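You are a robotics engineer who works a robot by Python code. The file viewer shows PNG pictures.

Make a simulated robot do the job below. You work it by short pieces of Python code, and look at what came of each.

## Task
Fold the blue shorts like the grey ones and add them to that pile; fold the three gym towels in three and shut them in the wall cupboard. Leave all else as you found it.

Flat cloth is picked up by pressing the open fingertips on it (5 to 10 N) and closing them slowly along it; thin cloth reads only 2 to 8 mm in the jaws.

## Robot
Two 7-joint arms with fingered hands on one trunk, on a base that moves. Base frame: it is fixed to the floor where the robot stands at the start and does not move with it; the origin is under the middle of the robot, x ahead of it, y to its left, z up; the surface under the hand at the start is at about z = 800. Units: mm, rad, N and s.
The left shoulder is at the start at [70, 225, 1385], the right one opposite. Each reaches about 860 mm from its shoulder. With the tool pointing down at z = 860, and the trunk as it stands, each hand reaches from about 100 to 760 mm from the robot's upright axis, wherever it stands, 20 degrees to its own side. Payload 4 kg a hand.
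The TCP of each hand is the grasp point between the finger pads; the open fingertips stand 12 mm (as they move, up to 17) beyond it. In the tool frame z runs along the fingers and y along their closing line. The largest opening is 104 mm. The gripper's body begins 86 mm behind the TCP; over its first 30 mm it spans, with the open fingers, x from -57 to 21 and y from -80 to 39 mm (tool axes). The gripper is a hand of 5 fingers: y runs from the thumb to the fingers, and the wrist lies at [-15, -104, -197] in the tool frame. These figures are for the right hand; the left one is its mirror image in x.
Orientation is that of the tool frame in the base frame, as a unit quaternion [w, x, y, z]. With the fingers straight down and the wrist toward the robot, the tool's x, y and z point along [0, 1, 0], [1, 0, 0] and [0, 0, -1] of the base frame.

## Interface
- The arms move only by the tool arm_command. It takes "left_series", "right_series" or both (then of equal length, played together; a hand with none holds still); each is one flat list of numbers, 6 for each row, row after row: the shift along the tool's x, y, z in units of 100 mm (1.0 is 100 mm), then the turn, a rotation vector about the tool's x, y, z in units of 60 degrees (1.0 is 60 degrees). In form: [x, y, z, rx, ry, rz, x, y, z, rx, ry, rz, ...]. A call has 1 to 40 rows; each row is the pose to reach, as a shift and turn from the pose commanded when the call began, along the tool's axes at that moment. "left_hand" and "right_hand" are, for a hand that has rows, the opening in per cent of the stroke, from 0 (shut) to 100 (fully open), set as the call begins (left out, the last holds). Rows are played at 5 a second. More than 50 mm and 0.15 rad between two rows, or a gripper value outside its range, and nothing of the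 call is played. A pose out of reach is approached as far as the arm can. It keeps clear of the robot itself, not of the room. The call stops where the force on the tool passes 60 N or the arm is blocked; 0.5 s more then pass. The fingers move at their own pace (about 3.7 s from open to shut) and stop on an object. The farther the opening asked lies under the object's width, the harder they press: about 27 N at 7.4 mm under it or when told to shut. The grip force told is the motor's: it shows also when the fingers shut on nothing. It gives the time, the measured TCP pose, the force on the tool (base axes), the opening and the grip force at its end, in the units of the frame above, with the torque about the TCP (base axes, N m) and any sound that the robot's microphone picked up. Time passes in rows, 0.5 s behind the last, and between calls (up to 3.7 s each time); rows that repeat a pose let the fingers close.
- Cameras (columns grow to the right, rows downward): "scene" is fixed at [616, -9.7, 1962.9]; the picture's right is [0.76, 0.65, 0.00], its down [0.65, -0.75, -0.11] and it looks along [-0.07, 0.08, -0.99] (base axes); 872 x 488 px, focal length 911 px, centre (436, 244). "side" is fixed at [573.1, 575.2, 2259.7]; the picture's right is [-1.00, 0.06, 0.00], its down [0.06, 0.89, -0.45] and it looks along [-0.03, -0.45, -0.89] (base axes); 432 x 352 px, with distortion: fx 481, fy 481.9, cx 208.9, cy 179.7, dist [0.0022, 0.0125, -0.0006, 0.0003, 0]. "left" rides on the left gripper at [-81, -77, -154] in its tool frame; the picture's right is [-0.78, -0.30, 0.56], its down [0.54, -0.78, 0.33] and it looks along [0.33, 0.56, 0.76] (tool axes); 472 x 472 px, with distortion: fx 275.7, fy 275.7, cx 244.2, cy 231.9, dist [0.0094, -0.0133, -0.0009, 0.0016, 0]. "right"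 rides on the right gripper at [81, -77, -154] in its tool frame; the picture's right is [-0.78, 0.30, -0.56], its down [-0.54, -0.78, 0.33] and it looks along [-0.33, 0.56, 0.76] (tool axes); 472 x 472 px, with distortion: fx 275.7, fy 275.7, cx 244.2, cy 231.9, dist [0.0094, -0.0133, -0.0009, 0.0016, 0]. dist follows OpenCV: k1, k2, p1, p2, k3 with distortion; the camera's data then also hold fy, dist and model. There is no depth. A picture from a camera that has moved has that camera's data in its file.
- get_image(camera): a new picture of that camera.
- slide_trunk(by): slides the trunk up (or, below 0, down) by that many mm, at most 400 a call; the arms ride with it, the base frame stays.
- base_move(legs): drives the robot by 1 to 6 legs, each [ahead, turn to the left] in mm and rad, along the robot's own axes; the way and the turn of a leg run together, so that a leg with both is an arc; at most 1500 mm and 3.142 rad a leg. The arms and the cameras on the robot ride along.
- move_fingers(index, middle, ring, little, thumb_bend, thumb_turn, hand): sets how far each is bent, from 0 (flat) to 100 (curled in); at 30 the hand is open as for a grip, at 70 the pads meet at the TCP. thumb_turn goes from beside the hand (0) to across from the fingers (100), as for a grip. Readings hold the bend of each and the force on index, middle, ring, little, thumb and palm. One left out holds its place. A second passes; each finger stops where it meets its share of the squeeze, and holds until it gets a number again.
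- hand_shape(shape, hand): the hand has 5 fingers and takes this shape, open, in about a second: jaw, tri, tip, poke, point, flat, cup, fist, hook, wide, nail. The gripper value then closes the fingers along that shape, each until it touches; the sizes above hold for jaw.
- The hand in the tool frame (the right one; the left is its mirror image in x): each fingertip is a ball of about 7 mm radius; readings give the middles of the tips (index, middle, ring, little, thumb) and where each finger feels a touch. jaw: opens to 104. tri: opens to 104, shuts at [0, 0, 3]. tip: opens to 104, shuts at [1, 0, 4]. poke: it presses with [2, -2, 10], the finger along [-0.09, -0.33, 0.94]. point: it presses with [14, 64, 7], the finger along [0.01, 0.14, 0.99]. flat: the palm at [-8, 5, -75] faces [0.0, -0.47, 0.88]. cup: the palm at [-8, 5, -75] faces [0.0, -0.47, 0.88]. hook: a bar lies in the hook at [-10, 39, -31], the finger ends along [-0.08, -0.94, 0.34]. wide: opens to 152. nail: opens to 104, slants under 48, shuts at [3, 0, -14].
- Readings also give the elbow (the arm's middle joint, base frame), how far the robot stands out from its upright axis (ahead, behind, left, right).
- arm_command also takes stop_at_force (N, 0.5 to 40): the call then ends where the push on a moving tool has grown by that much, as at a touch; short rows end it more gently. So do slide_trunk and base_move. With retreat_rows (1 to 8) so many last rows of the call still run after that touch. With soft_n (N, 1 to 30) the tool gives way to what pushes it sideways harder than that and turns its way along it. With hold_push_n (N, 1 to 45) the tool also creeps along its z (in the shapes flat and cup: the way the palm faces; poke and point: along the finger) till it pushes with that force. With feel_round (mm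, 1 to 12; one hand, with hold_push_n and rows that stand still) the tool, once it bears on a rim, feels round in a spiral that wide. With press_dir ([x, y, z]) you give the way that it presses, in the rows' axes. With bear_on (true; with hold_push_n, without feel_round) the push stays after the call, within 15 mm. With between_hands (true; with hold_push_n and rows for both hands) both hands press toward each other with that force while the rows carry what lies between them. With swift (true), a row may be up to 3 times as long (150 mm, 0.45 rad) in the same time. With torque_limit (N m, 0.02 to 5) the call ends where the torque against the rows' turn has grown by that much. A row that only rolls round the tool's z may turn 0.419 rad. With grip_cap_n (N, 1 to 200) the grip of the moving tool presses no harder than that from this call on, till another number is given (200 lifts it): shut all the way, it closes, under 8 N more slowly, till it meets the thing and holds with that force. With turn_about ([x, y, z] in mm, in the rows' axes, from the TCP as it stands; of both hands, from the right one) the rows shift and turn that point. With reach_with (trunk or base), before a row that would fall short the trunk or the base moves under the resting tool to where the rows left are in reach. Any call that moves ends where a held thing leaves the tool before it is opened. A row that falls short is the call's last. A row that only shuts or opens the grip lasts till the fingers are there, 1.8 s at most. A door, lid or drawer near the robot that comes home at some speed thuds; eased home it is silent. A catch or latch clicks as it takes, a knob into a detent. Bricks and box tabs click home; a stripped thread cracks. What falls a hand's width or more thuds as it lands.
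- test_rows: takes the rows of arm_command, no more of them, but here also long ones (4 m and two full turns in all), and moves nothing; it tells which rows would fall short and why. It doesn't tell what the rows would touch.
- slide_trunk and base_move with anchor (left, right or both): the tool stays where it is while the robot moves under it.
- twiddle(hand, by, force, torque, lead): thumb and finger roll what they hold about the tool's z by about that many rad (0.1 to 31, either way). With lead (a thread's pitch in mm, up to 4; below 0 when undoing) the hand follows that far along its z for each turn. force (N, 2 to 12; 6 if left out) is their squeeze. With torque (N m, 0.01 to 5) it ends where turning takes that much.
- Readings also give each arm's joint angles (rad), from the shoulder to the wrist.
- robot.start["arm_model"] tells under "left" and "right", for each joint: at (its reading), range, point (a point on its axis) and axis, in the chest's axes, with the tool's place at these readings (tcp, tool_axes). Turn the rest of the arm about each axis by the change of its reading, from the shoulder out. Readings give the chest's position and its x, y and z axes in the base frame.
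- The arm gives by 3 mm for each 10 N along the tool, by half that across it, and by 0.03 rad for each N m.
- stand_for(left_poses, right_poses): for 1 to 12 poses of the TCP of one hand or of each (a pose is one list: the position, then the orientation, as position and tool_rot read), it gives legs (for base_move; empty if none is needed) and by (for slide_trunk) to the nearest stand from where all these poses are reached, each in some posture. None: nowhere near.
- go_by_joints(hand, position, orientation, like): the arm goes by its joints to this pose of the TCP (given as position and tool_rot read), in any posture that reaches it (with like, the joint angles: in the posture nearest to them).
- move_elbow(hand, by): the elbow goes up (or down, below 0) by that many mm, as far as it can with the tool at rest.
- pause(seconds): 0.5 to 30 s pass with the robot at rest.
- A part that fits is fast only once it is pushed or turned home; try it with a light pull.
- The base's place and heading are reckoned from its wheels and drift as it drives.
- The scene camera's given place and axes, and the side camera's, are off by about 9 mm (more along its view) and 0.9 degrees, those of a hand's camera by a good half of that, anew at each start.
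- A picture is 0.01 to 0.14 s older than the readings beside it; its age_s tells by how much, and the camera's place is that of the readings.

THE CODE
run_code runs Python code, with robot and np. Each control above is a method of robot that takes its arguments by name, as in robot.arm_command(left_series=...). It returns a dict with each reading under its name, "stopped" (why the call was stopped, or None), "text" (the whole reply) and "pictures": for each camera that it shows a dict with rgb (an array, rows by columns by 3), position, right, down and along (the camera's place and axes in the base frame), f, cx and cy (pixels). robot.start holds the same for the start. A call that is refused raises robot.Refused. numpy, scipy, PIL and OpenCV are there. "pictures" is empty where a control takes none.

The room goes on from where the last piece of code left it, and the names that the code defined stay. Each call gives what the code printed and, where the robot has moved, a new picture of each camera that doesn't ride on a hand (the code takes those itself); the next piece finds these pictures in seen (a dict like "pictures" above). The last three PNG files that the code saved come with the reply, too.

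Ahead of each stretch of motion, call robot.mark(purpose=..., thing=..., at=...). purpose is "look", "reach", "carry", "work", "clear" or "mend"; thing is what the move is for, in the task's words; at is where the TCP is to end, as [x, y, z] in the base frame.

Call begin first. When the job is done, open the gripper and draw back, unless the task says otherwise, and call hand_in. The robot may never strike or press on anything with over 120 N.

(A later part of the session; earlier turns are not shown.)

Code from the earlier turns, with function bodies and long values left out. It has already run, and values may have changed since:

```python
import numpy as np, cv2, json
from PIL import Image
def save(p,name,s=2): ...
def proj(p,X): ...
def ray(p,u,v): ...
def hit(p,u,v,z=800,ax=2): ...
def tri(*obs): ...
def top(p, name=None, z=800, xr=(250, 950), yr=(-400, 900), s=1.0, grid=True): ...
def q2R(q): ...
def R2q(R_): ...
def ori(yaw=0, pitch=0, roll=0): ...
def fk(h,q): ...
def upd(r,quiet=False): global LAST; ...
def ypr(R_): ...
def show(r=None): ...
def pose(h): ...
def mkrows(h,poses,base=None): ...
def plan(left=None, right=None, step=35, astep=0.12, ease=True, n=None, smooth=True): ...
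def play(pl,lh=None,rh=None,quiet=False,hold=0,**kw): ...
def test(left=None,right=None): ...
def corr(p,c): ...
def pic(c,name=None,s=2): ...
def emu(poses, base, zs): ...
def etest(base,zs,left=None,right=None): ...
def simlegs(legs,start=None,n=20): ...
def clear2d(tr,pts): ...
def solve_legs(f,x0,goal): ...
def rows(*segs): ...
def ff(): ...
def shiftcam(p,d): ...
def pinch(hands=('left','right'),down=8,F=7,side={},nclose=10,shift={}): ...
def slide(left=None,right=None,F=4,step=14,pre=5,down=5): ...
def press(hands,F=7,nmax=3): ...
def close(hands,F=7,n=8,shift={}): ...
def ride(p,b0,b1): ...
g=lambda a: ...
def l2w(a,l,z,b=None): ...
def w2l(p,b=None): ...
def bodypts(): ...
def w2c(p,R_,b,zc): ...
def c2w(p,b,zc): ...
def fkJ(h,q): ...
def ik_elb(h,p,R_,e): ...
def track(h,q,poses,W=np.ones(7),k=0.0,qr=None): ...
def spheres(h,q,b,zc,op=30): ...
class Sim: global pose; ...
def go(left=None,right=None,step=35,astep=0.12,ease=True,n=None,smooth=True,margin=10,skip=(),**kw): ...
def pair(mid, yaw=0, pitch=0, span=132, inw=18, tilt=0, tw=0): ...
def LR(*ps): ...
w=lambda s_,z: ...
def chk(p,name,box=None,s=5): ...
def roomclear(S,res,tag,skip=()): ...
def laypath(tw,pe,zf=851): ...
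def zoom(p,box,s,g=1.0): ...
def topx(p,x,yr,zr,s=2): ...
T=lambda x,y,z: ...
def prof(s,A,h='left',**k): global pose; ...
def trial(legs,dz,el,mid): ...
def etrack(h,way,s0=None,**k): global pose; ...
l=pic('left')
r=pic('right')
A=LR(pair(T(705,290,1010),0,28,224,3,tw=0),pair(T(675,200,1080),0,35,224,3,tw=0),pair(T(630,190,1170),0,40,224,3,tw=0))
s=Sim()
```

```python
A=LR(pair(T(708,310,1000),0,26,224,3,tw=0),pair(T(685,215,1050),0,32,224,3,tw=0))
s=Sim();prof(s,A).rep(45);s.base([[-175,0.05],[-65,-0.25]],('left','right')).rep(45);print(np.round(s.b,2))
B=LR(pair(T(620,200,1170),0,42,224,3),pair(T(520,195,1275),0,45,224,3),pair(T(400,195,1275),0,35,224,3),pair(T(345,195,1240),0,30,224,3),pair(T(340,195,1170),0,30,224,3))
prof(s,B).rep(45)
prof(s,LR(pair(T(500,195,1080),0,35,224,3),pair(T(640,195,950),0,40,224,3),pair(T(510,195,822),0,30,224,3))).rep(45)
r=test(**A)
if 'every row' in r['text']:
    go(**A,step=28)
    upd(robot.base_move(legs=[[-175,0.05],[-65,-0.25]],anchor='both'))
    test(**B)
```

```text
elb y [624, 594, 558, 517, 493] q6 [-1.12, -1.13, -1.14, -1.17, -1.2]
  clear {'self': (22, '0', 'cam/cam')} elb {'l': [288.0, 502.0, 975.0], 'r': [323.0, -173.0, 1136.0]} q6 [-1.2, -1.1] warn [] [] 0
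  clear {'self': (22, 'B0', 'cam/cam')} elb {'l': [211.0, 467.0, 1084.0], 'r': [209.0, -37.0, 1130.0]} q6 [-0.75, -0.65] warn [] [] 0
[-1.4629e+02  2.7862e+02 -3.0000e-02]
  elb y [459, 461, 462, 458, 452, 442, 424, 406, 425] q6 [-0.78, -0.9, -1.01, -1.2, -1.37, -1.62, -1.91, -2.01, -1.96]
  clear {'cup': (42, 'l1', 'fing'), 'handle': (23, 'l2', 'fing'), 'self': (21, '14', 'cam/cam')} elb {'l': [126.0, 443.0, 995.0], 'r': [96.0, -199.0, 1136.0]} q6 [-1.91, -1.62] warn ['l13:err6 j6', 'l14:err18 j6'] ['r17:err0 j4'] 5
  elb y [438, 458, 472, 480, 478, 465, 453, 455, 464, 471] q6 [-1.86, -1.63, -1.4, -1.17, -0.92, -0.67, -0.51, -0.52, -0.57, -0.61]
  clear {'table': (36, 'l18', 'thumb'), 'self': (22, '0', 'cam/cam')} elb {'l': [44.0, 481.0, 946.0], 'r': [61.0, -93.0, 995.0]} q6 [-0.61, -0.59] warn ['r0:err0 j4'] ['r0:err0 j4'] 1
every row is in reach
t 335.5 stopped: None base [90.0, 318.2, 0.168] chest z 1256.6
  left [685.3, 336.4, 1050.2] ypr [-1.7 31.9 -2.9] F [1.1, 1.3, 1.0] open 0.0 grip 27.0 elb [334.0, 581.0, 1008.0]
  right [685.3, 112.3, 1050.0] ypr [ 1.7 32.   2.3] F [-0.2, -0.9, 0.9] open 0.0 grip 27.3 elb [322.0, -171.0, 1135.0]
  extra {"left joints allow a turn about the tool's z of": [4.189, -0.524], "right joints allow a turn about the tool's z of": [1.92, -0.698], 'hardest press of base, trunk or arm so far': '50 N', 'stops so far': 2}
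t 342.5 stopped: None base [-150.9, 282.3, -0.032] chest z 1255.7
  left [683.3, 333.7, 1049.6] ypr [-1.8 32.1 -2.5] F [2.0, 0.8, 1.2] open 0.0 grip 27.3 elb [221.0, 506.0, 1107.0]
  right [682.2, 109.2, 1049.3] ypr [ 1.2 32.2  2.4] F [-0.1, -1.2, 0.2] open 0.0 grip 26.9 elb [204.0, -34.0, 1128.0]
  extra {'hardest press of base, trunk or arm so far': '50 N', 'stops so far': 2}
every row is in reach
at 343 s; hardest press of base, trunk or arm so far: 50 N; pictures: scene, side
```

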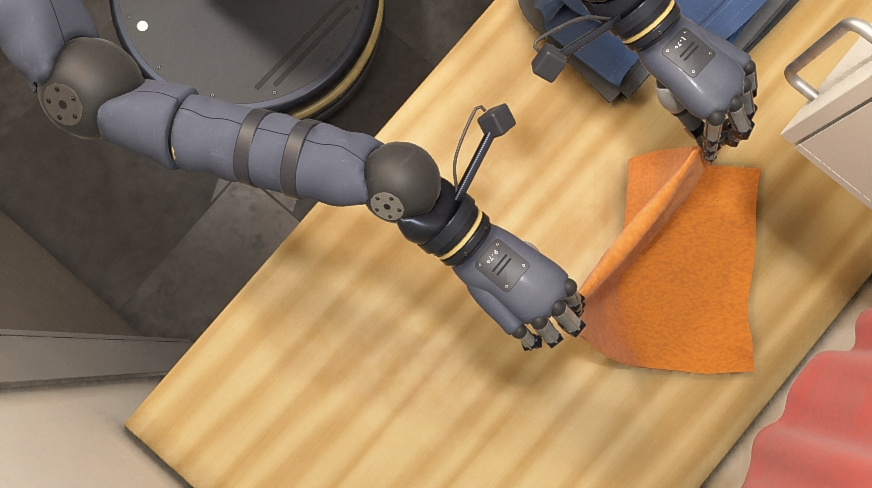

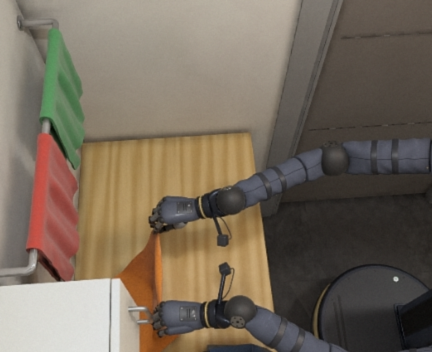

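```python
S2=pic('scene');chk(S2,'a.png',s=4)
B=LR(pair(T(625,203,1130),0,38,224,3),pair(T(575,197,1230),0,42,224,3),pair(T(520,195,1290),0,40,224,3))
robot.mark(purpose='carry',thing='orange towel',at=B['left'][-1][0].tolist())
go(**B,step=24)
S2=pic('scene','b.png');D2=pic('side','c.png',3)
```

```text
box (495, 56, 783, 378) mm/px 0.268
t 346.5 stopped: None base [-150.9, 282.3, -0.03] chest z 1256.5
  left [519.4, 316.3, 1290.0] ypr [-2.  40.3 -2.3] F [1.2, 1.0, 2.2] open 0.0 grip 27.3 elb [238.0, 555.0, 1159.0]
  right [520.1, 92.2, 1290.4] ypr [ 1.9 40.2  2.5] F [0.3, -1.3, 0.7] open 0.0 grip 27.1 elb [176.0, -131.0, 1177.0]
  extra {"left joints allow a turn about the tool's z of": [3.665, -1.222], "right joints allow a turn about the tool's z of": [1.745, -3.491], 'hardest press of base, trunk or arm so far': '50 N', 'stops so far': 2}
at 348 s; hardest press of base, trunk or arm so far: 50 N; pictures: scene, side, a.png, b.png, c.png
```

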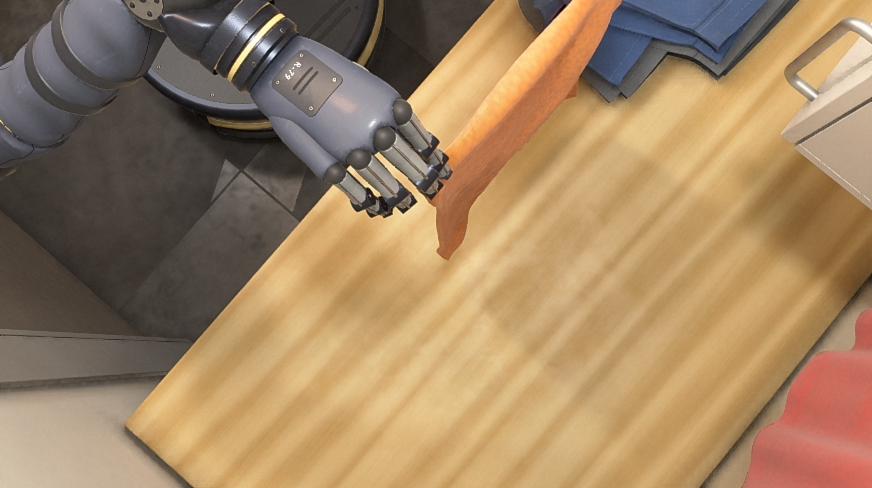

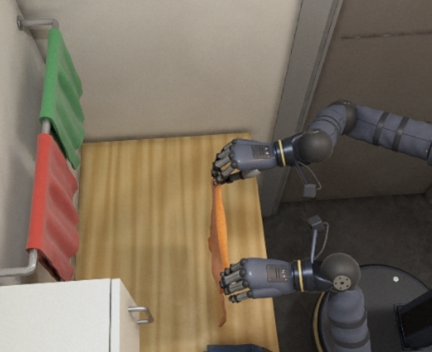

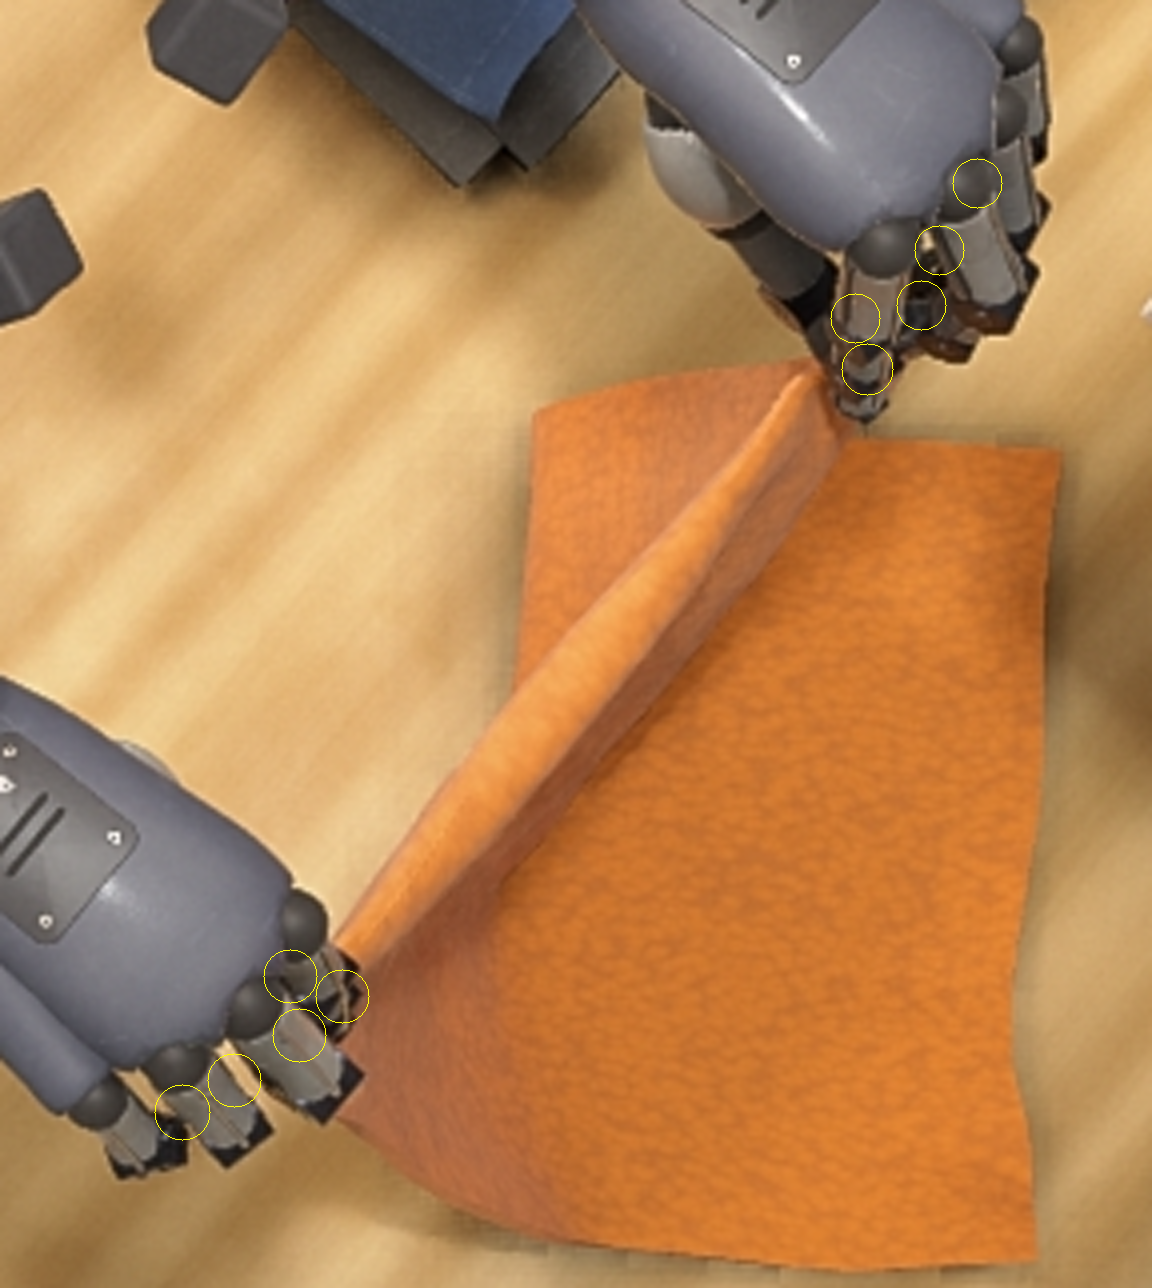

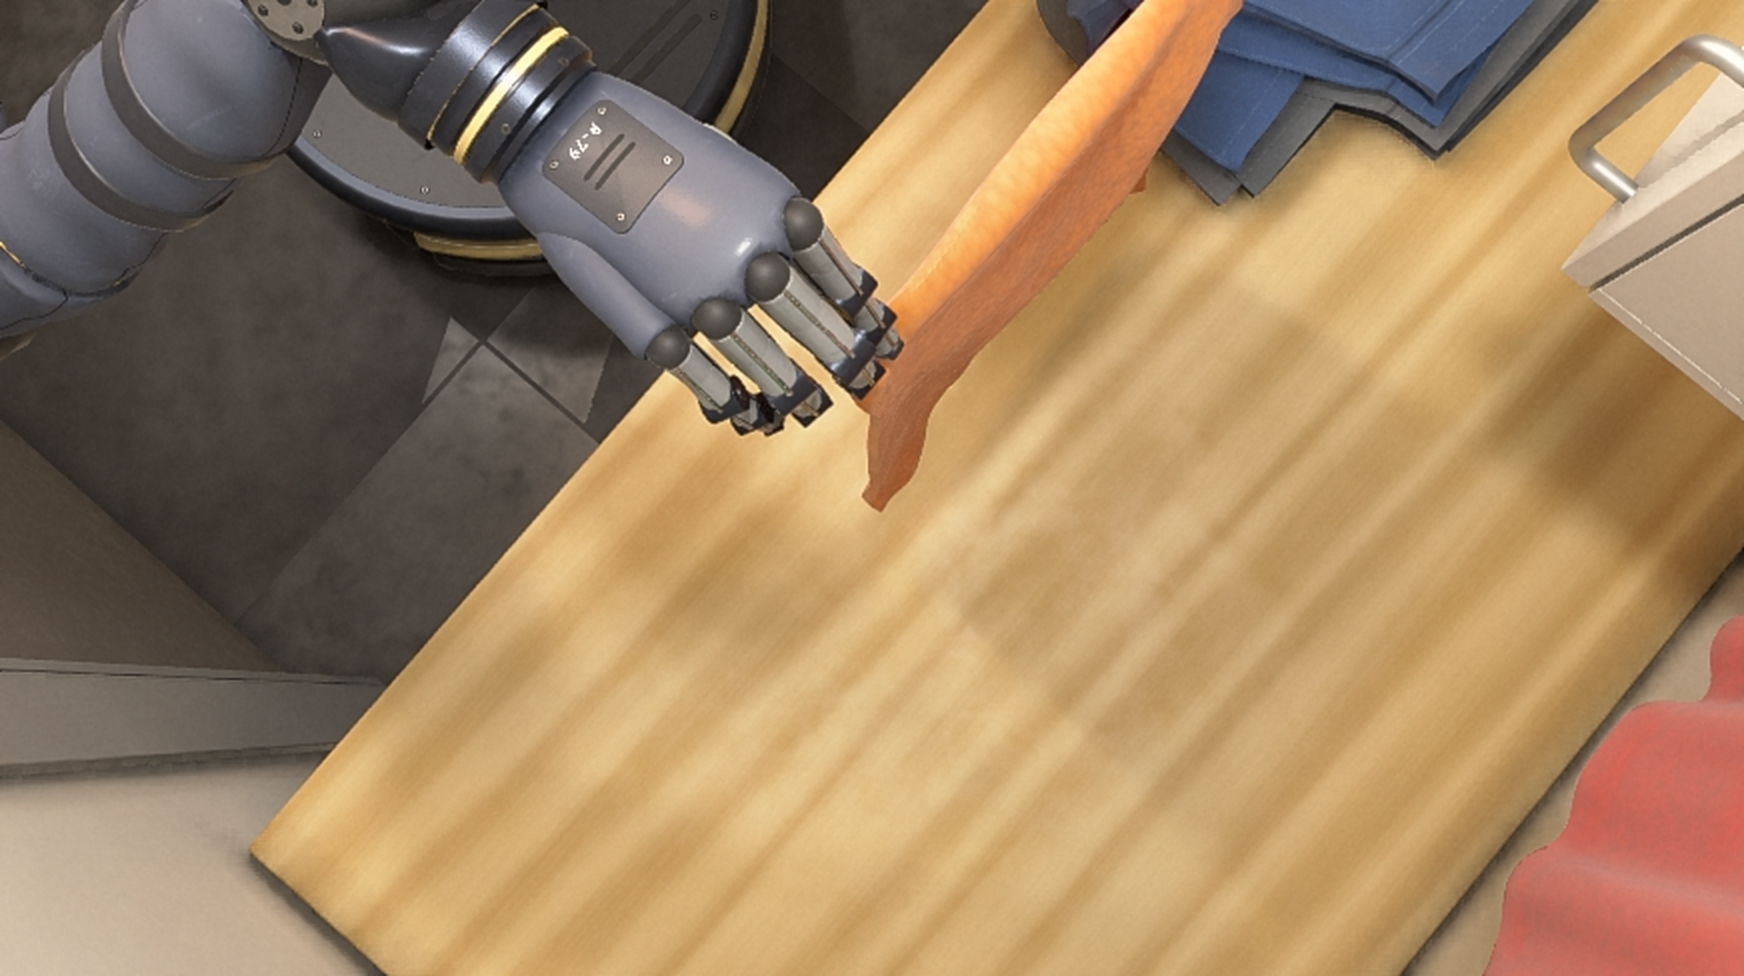

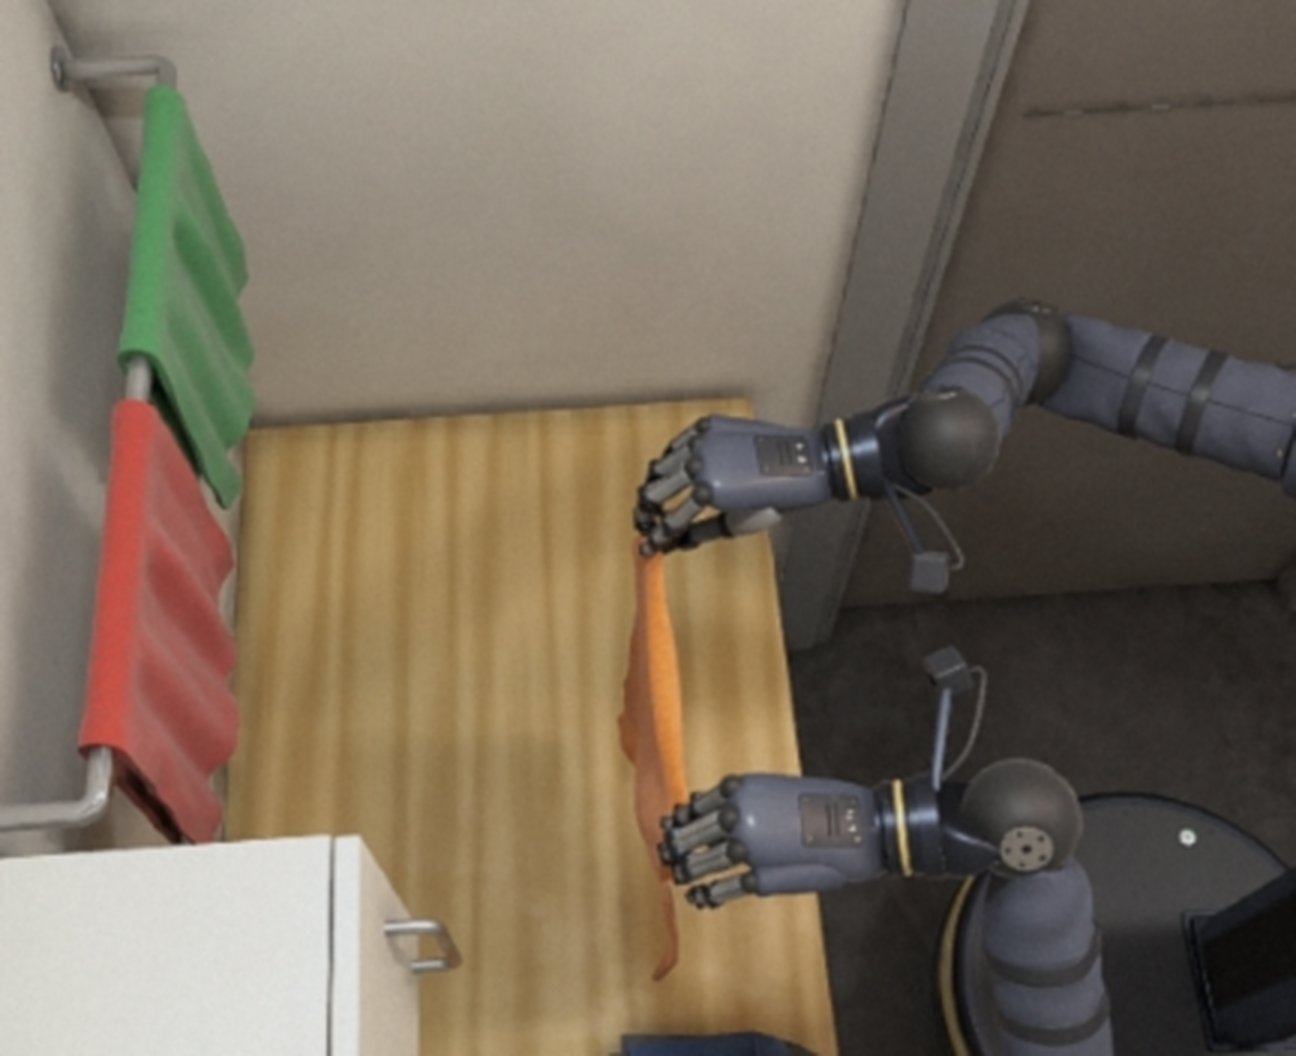

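```python
print(tri((S2,572,94),(D2,218.7,326)),tri((S2,440,255),(D2,206.5,240)))
for z in (830,850,870,890): print(z,hit(S2,572,94,z),hit(S2,440,255,z),hit(D2,218.7,326,z))
l=pic('left');r=pic('right')
Image.fromarray(np.hstack([l['rgb'],r['rgb']])).resize((1700,850),Image.LANCZOS).save('c.png')
chk(S2,'a.png',s=4)
```

```text
(array([533.4, 332.7, 867.8]), [1.5, 1.5]) (array([545.8,  76.2, 867.9]), [7.0, 7.0])
830 [529.1 344.4 830. ] [536.2  78.3 830. ] [533.8 326.3 830. ]
850 [530.6 338.2 850. ] [537.5  76.7 850. ] [534.4 329.8 850. ]
870 [532.1 331.9 870. ] [538.9  75.2 870. ] [534.9 333.3 870. ]
890 [533.6 325.6 890. ] [540.3  73.6 890. ] [535.5 336.7 890. ]
box (345, 115, 492, 245) mm/px 0.206
at 350 s; hardest press of base, trunk or arm so far: 50 N; pictures: c.png, a.png
```

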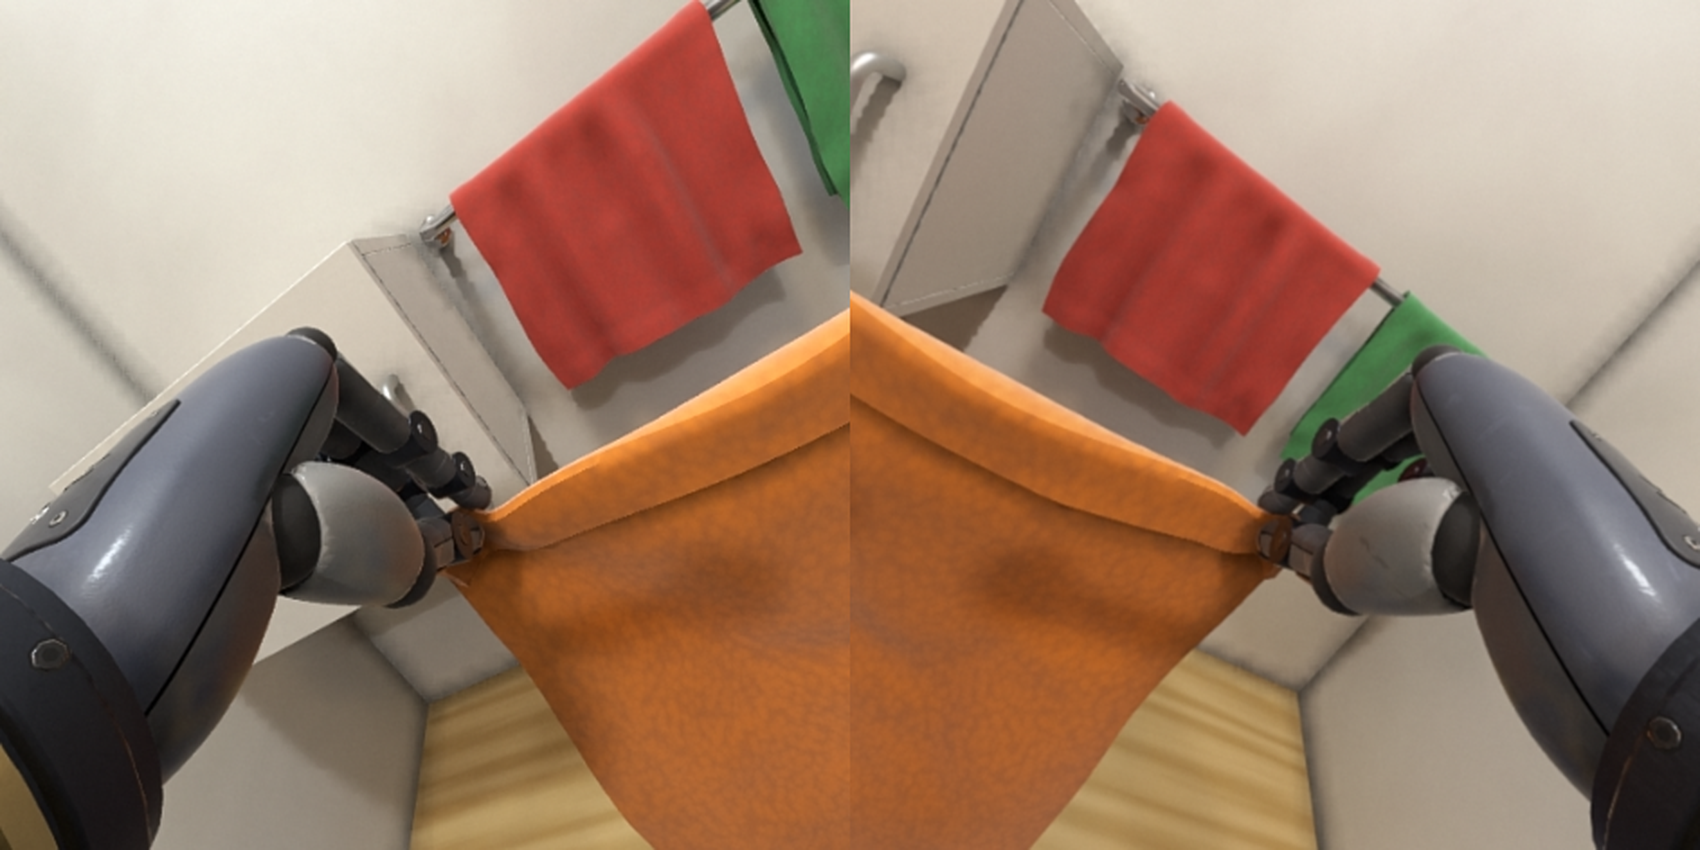

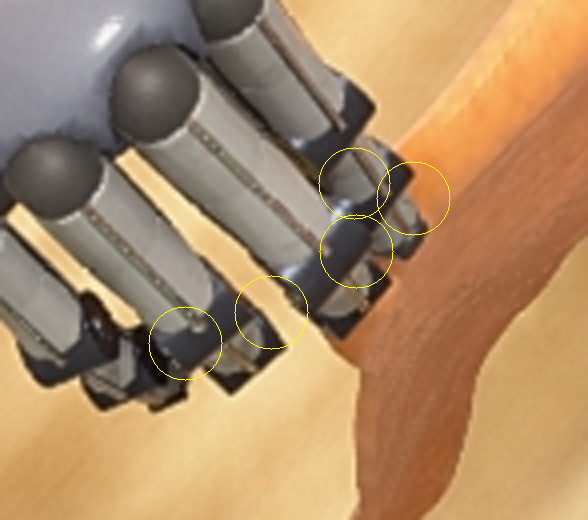

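```python
OFF=np.array([1.,8,0]);yc=192
A=LR(pair(T(420,yc,1270),0,34,224,3),pair(T(345,yc,1235),0,28,224,3),pair(T(338,yc,1180),0,26,224,3))
B=LR(pair(T(400,yc,1160),0,26,224,3),pair(T(515,yc,1048),0,26,224,3),pair(T(600,yc,963),0,24,224,3))
r=test(left=A['left']+B['left'],right=A['right']+B['right'])
if 'every row' in r['text']:
    robot.mark(purpose='work',thing='orange towel',at=B['left'][-1][0].tolist())
    go(**A,step=22,quiet=True,hold=1)
    Sa=pic('scene');Da=pic('side')
    go(**B,step=22)
    S2=pic('scene');D2=pic('side')
    Image.fromarray(np.hstack([top(p_,None,z=803,xr=(280,760),yr=(-20,420),s=2) for p_ in(S2,D2)])).save('a.png')
    l=pic('left');r=pic('right')
    Image.fromarray(np.hstack([l['rgb'],r['rgb']])).resize((1700,850),Image.LANCZOS).save('c.png')
```

```text
every row is in reach
t 357.9 stopped: None base [-151.0, 282.3, -0.03] chest z 1255.4
  left [598.8, 310.4, 961.2] ypr [-1.6 23.6 -2.9] F [0.3, 0.6, 2.5] open 0.0 grip 27.2 elb [229.0, 574.0, 1145.0]
  right [599.2, 89.0, 961.9] ypr [ 1.6 23.5  2.7] F [0.3, -1.1, 0.0] open 0.0 grip 27.1 elb [154.0, -86.0, 1077.0]
  extra {"left joints allow a turn about the tool's z of": [0.698, -1.396], "right joints allow a turn about the tool's z of": [1.745, -0.524], 'hardest press of base, trunk or arm so far': '50 N', 'stops so far': 2}
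at 358 s; hardest press of base, trunk or arm so far: 50 N; pictures: scene, side, a.png, c.png
```

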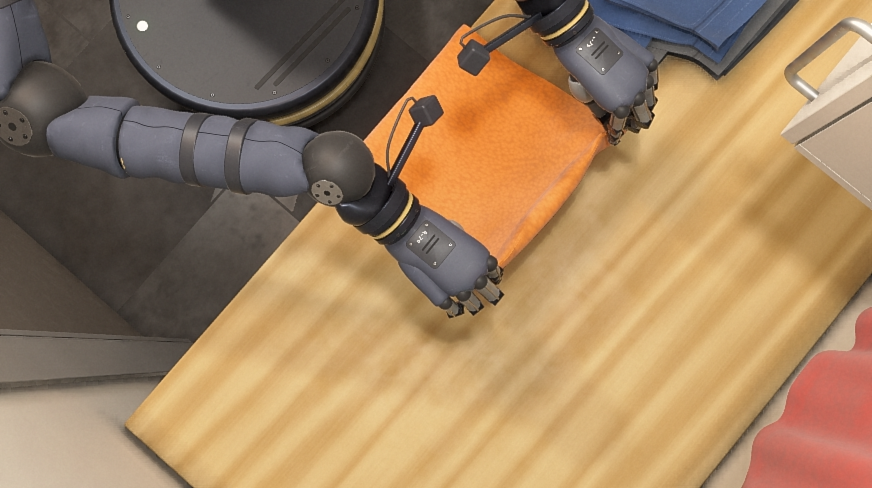

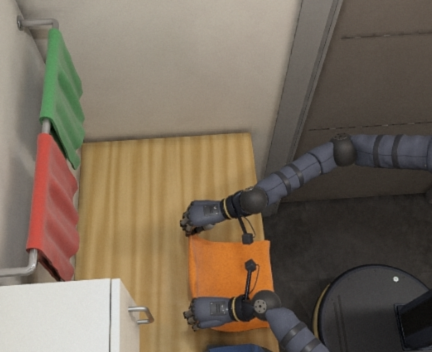

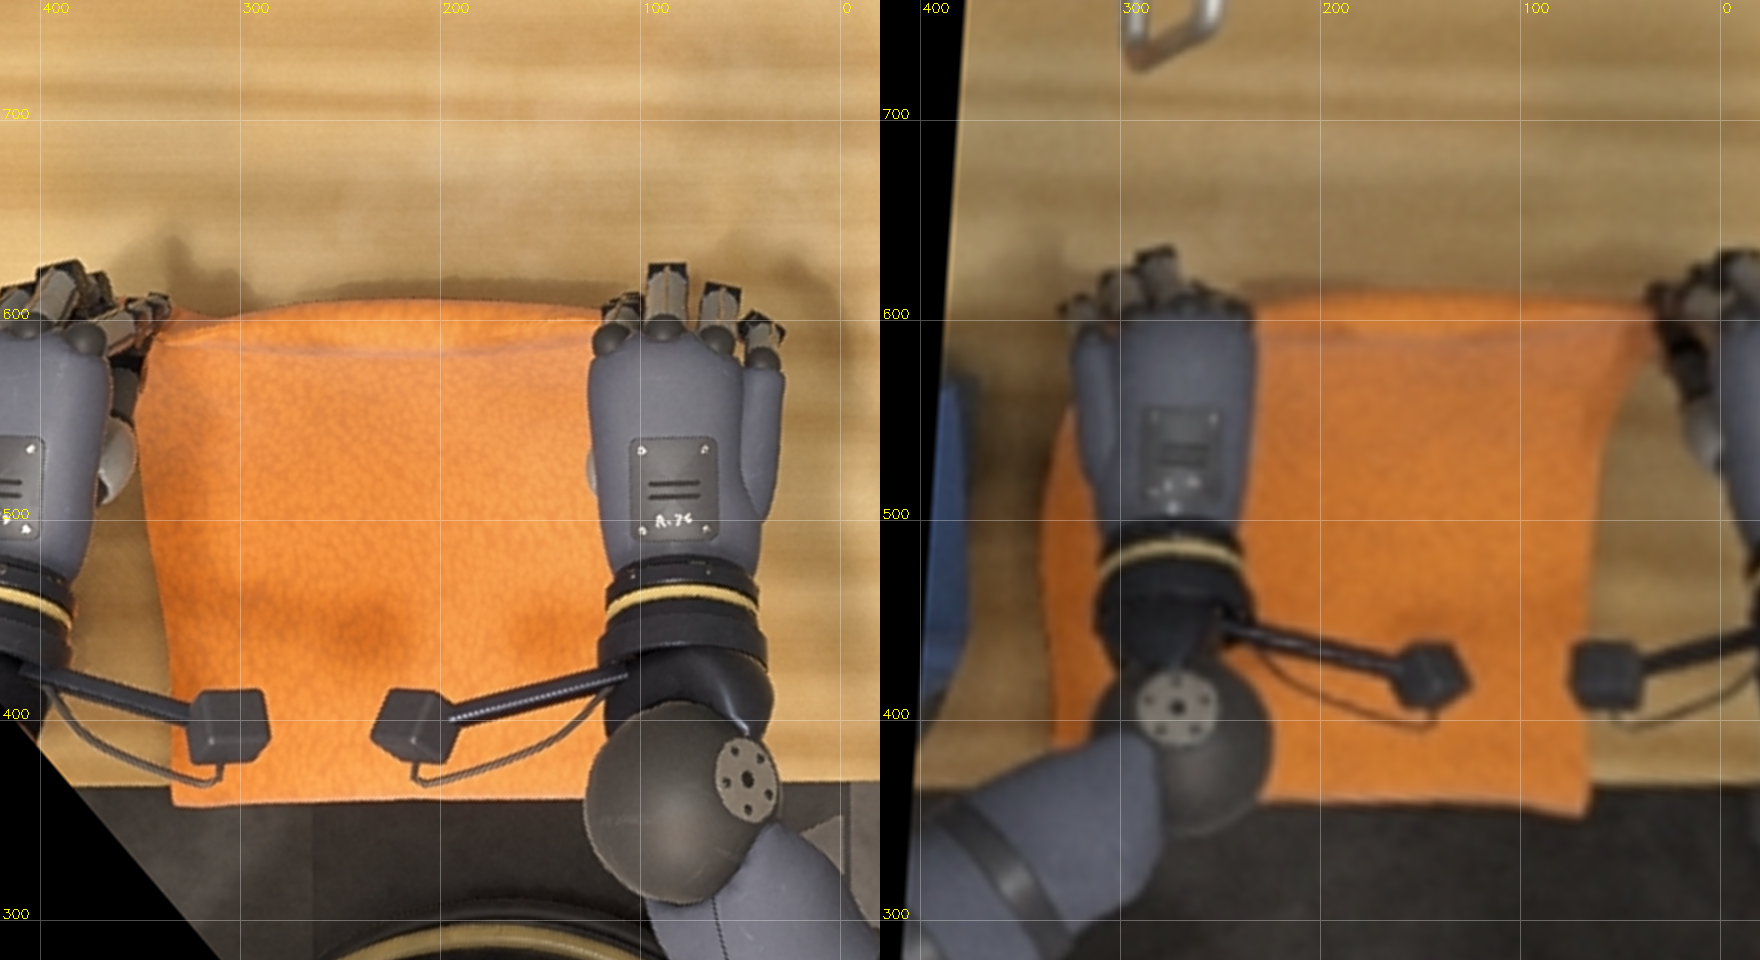

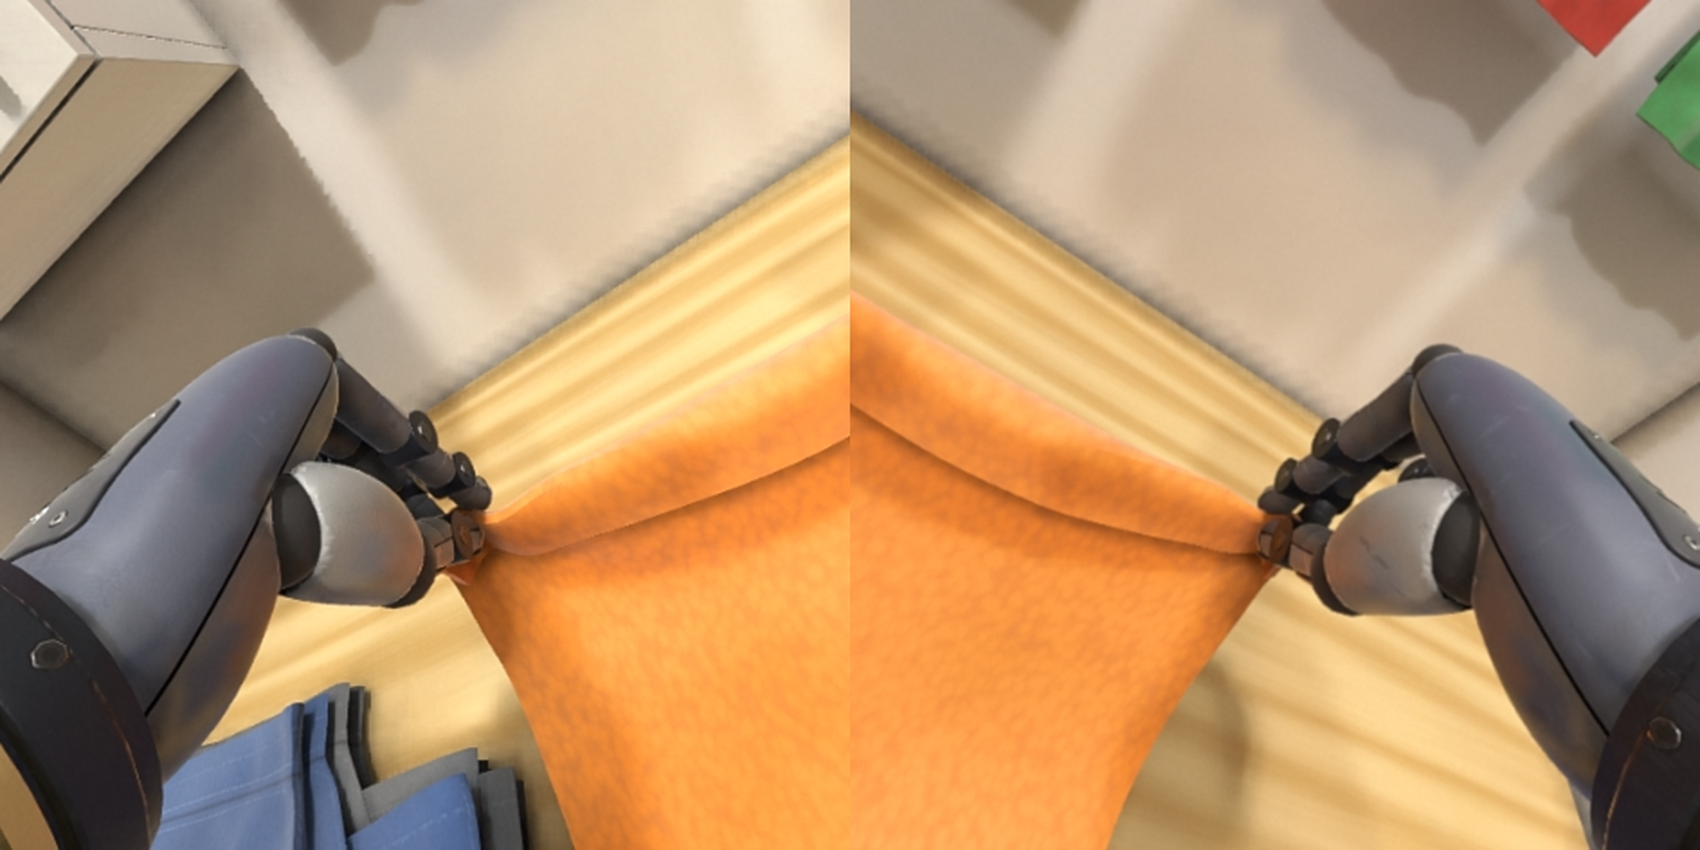

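```python
A=LR(pair(T(642,yc,915),0,20,224,3),pair(T(640,yc,895),0,20,224,3))
B=LR(pair(T(605,yc,865),0,20,224,3),pair(T(572,yc,838),0,16,224,3),pair(T(557,yc,824),0,12,224,3))
r=test(left=A['left']+B['left'],right=A['right']+B['right'])
if 'every row' in r['text']:
    robot.mark(purpose='work',thing='orange towel',at=B['left'][-1][0].tolist())
    go(left=A['left']+B['left'],right=A['right']+B['right'],step=16)
    S2=pic('scene');D2=pic('side')
    Image.fromarray(np.hstack([top(p_,None,z=806,xr=(280,760),yr=(-20,420),s=2) for p_ in(S2,D2)])).save('a.png')
    l=pic('left');r=pic('right')
    Image.fromarray(np.hstack([l['rgb'],r['rgb']])).resize((1700,850),Image.LANCZOS).save('c.png')
```

```text
every row is in reach
t 361.2 stopped: None base [-150.9, 282.3, -0.03] chest z 1255.9
  left [558.9, 312.1, 825.0] ypr [-0.5 12.3 -2.8] F [1.9, 0.1, 2.9] open 0.0 grip 26.7 elb [212.0, 549.0, 1096.0]
  right [558.7, 88.3, 824.8] ypr [ 0.5 12.1  3. ] F [0.8, -1.3, 2.3] open 0.0 grip 27.6 elb [138.0, -66.0, 1045.0]
  extra {"left joints allow a turn about the tool's z of": [0.524, -1.047], "right joints allow a turn about the tool's z of": [1.396, -0.349], 'hardest press of base, trunk or arm so far': '50 N', 'stops so far': 2}
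at 361 s; hardest press of base, trunk or arm so far: 50 N; pictures: scene, side, a.png, c.png
```

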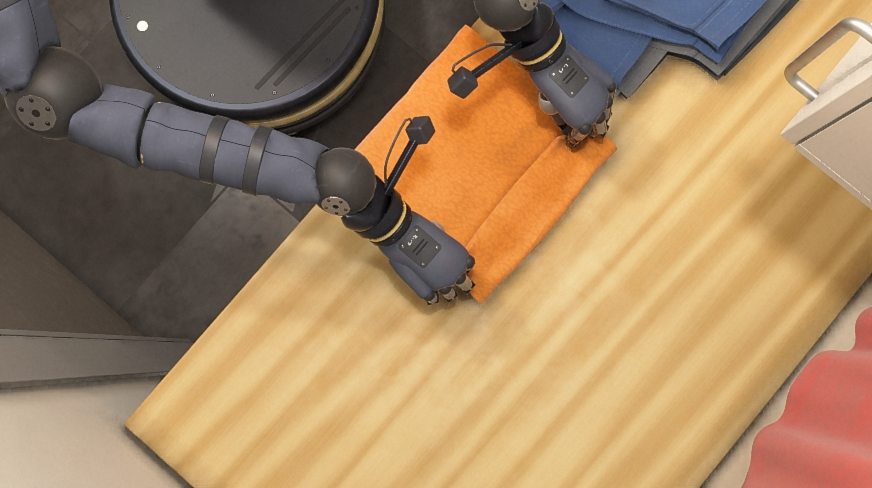

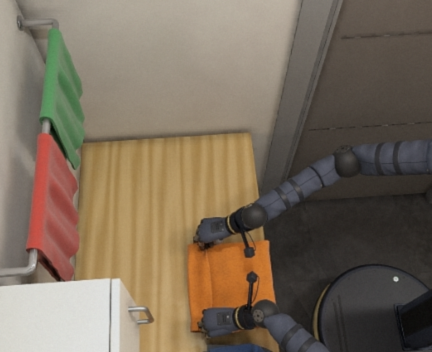

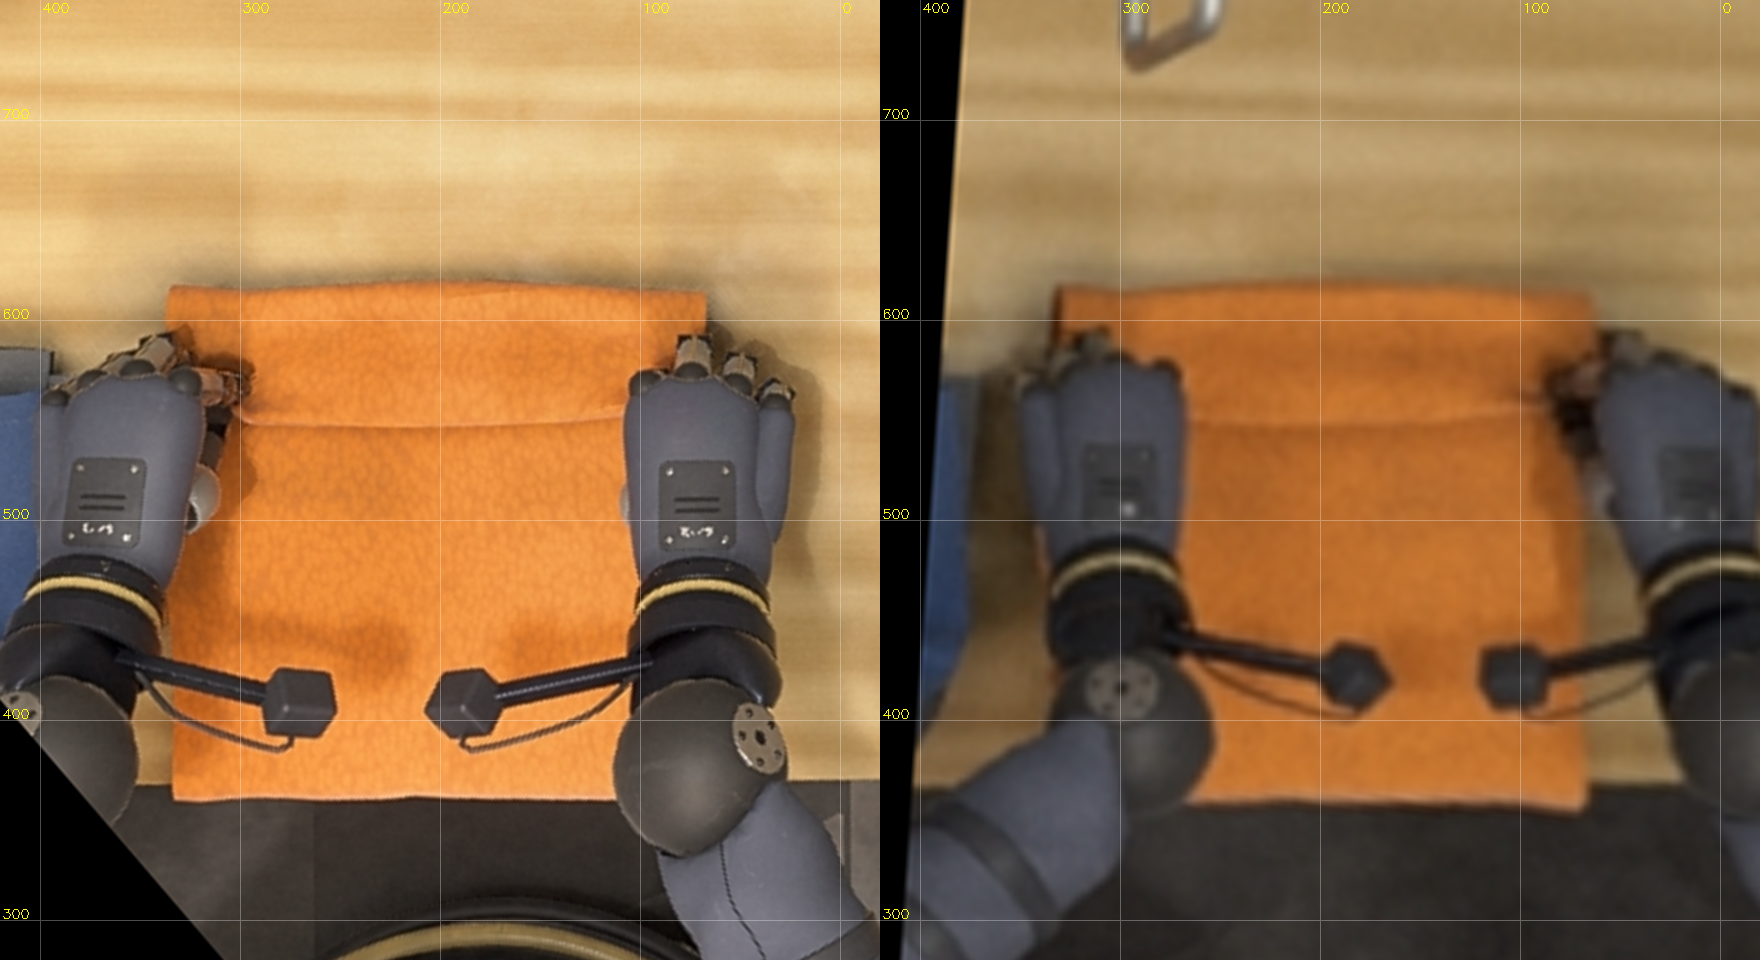

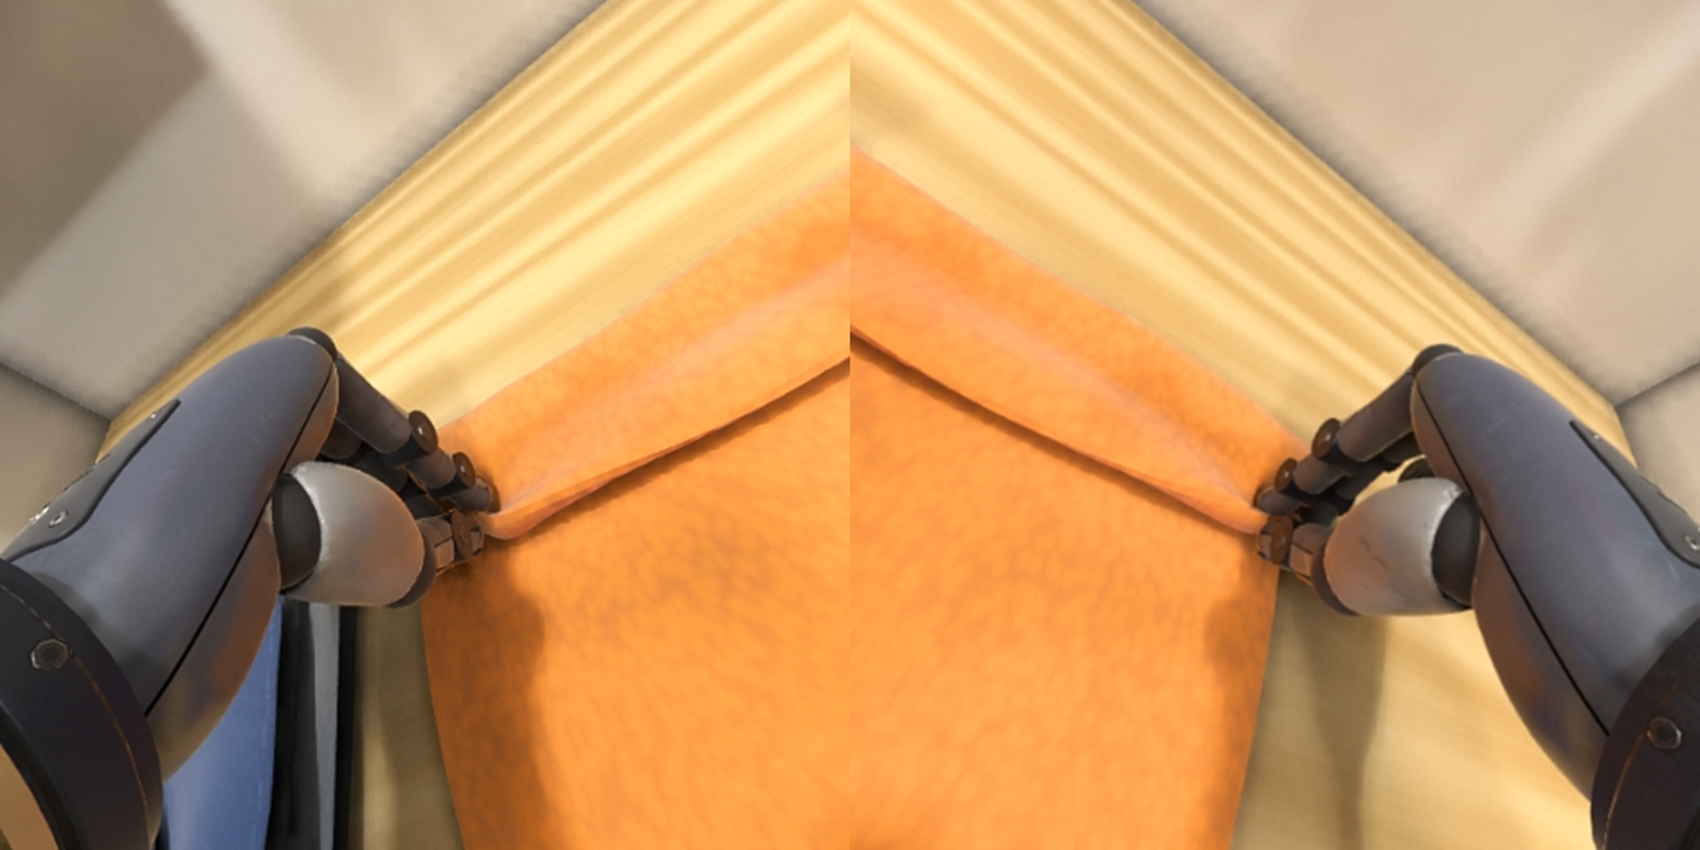

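```python
A=LR(pair(T(585,yc,870),0,16,224,3),pair(T(630,yc,915),0,20,224,3),pair(T(662,yc,922),0,22,224,3))
r=test(**A)
robot.mark(purpose='mend',thing='orange towel',at=A['left'][-1][0].tolist())
go(**A,step=16)
S3=pic('scene');D3=pic('side')
Image.fromarray(np.hstack([top(p_,None,z=803,xr=(280,760),yr=(-20,420),s=2) for p_ in(S3,D3)])).save('a.png')
Image.fromarray(np.hstack([zoom(p_,(330,0,530,200),4) for p_ in(S2,S3)])).save('b.png')
```

```text
every row is in reach
t 364.0 stopped: None base [-150.9, 282.3, -0.03] chest z 1255.8
  left [663.1, 312.5, 921.5] ypr [-1.  21.6 -2.9] F [0.7, 0.0, 1.6] open 0.0 grip 27.0 elb [237.0, 495.0, 1143.0]
  right [662.9, 88.3, 921.7] ypr [ 1.2 22.   2.6] F [-0.4, -0.5, 0.1] open 0.0 grip 27.6 elb [195.0, -21.0, 1102.0]
  extra {"left joints allow a turn about the tool's z of": [0.349, -0.524], "right joints allow a turn about the tool's z of": [0.873, -0.175], 'hardest press of base, trunk or arm so far': '50 N', 'stops so far': 2}
at 364 s; hardest press of base, trunk or arm so far: 50 N; pictures: scene, side, a.png, b.png
```

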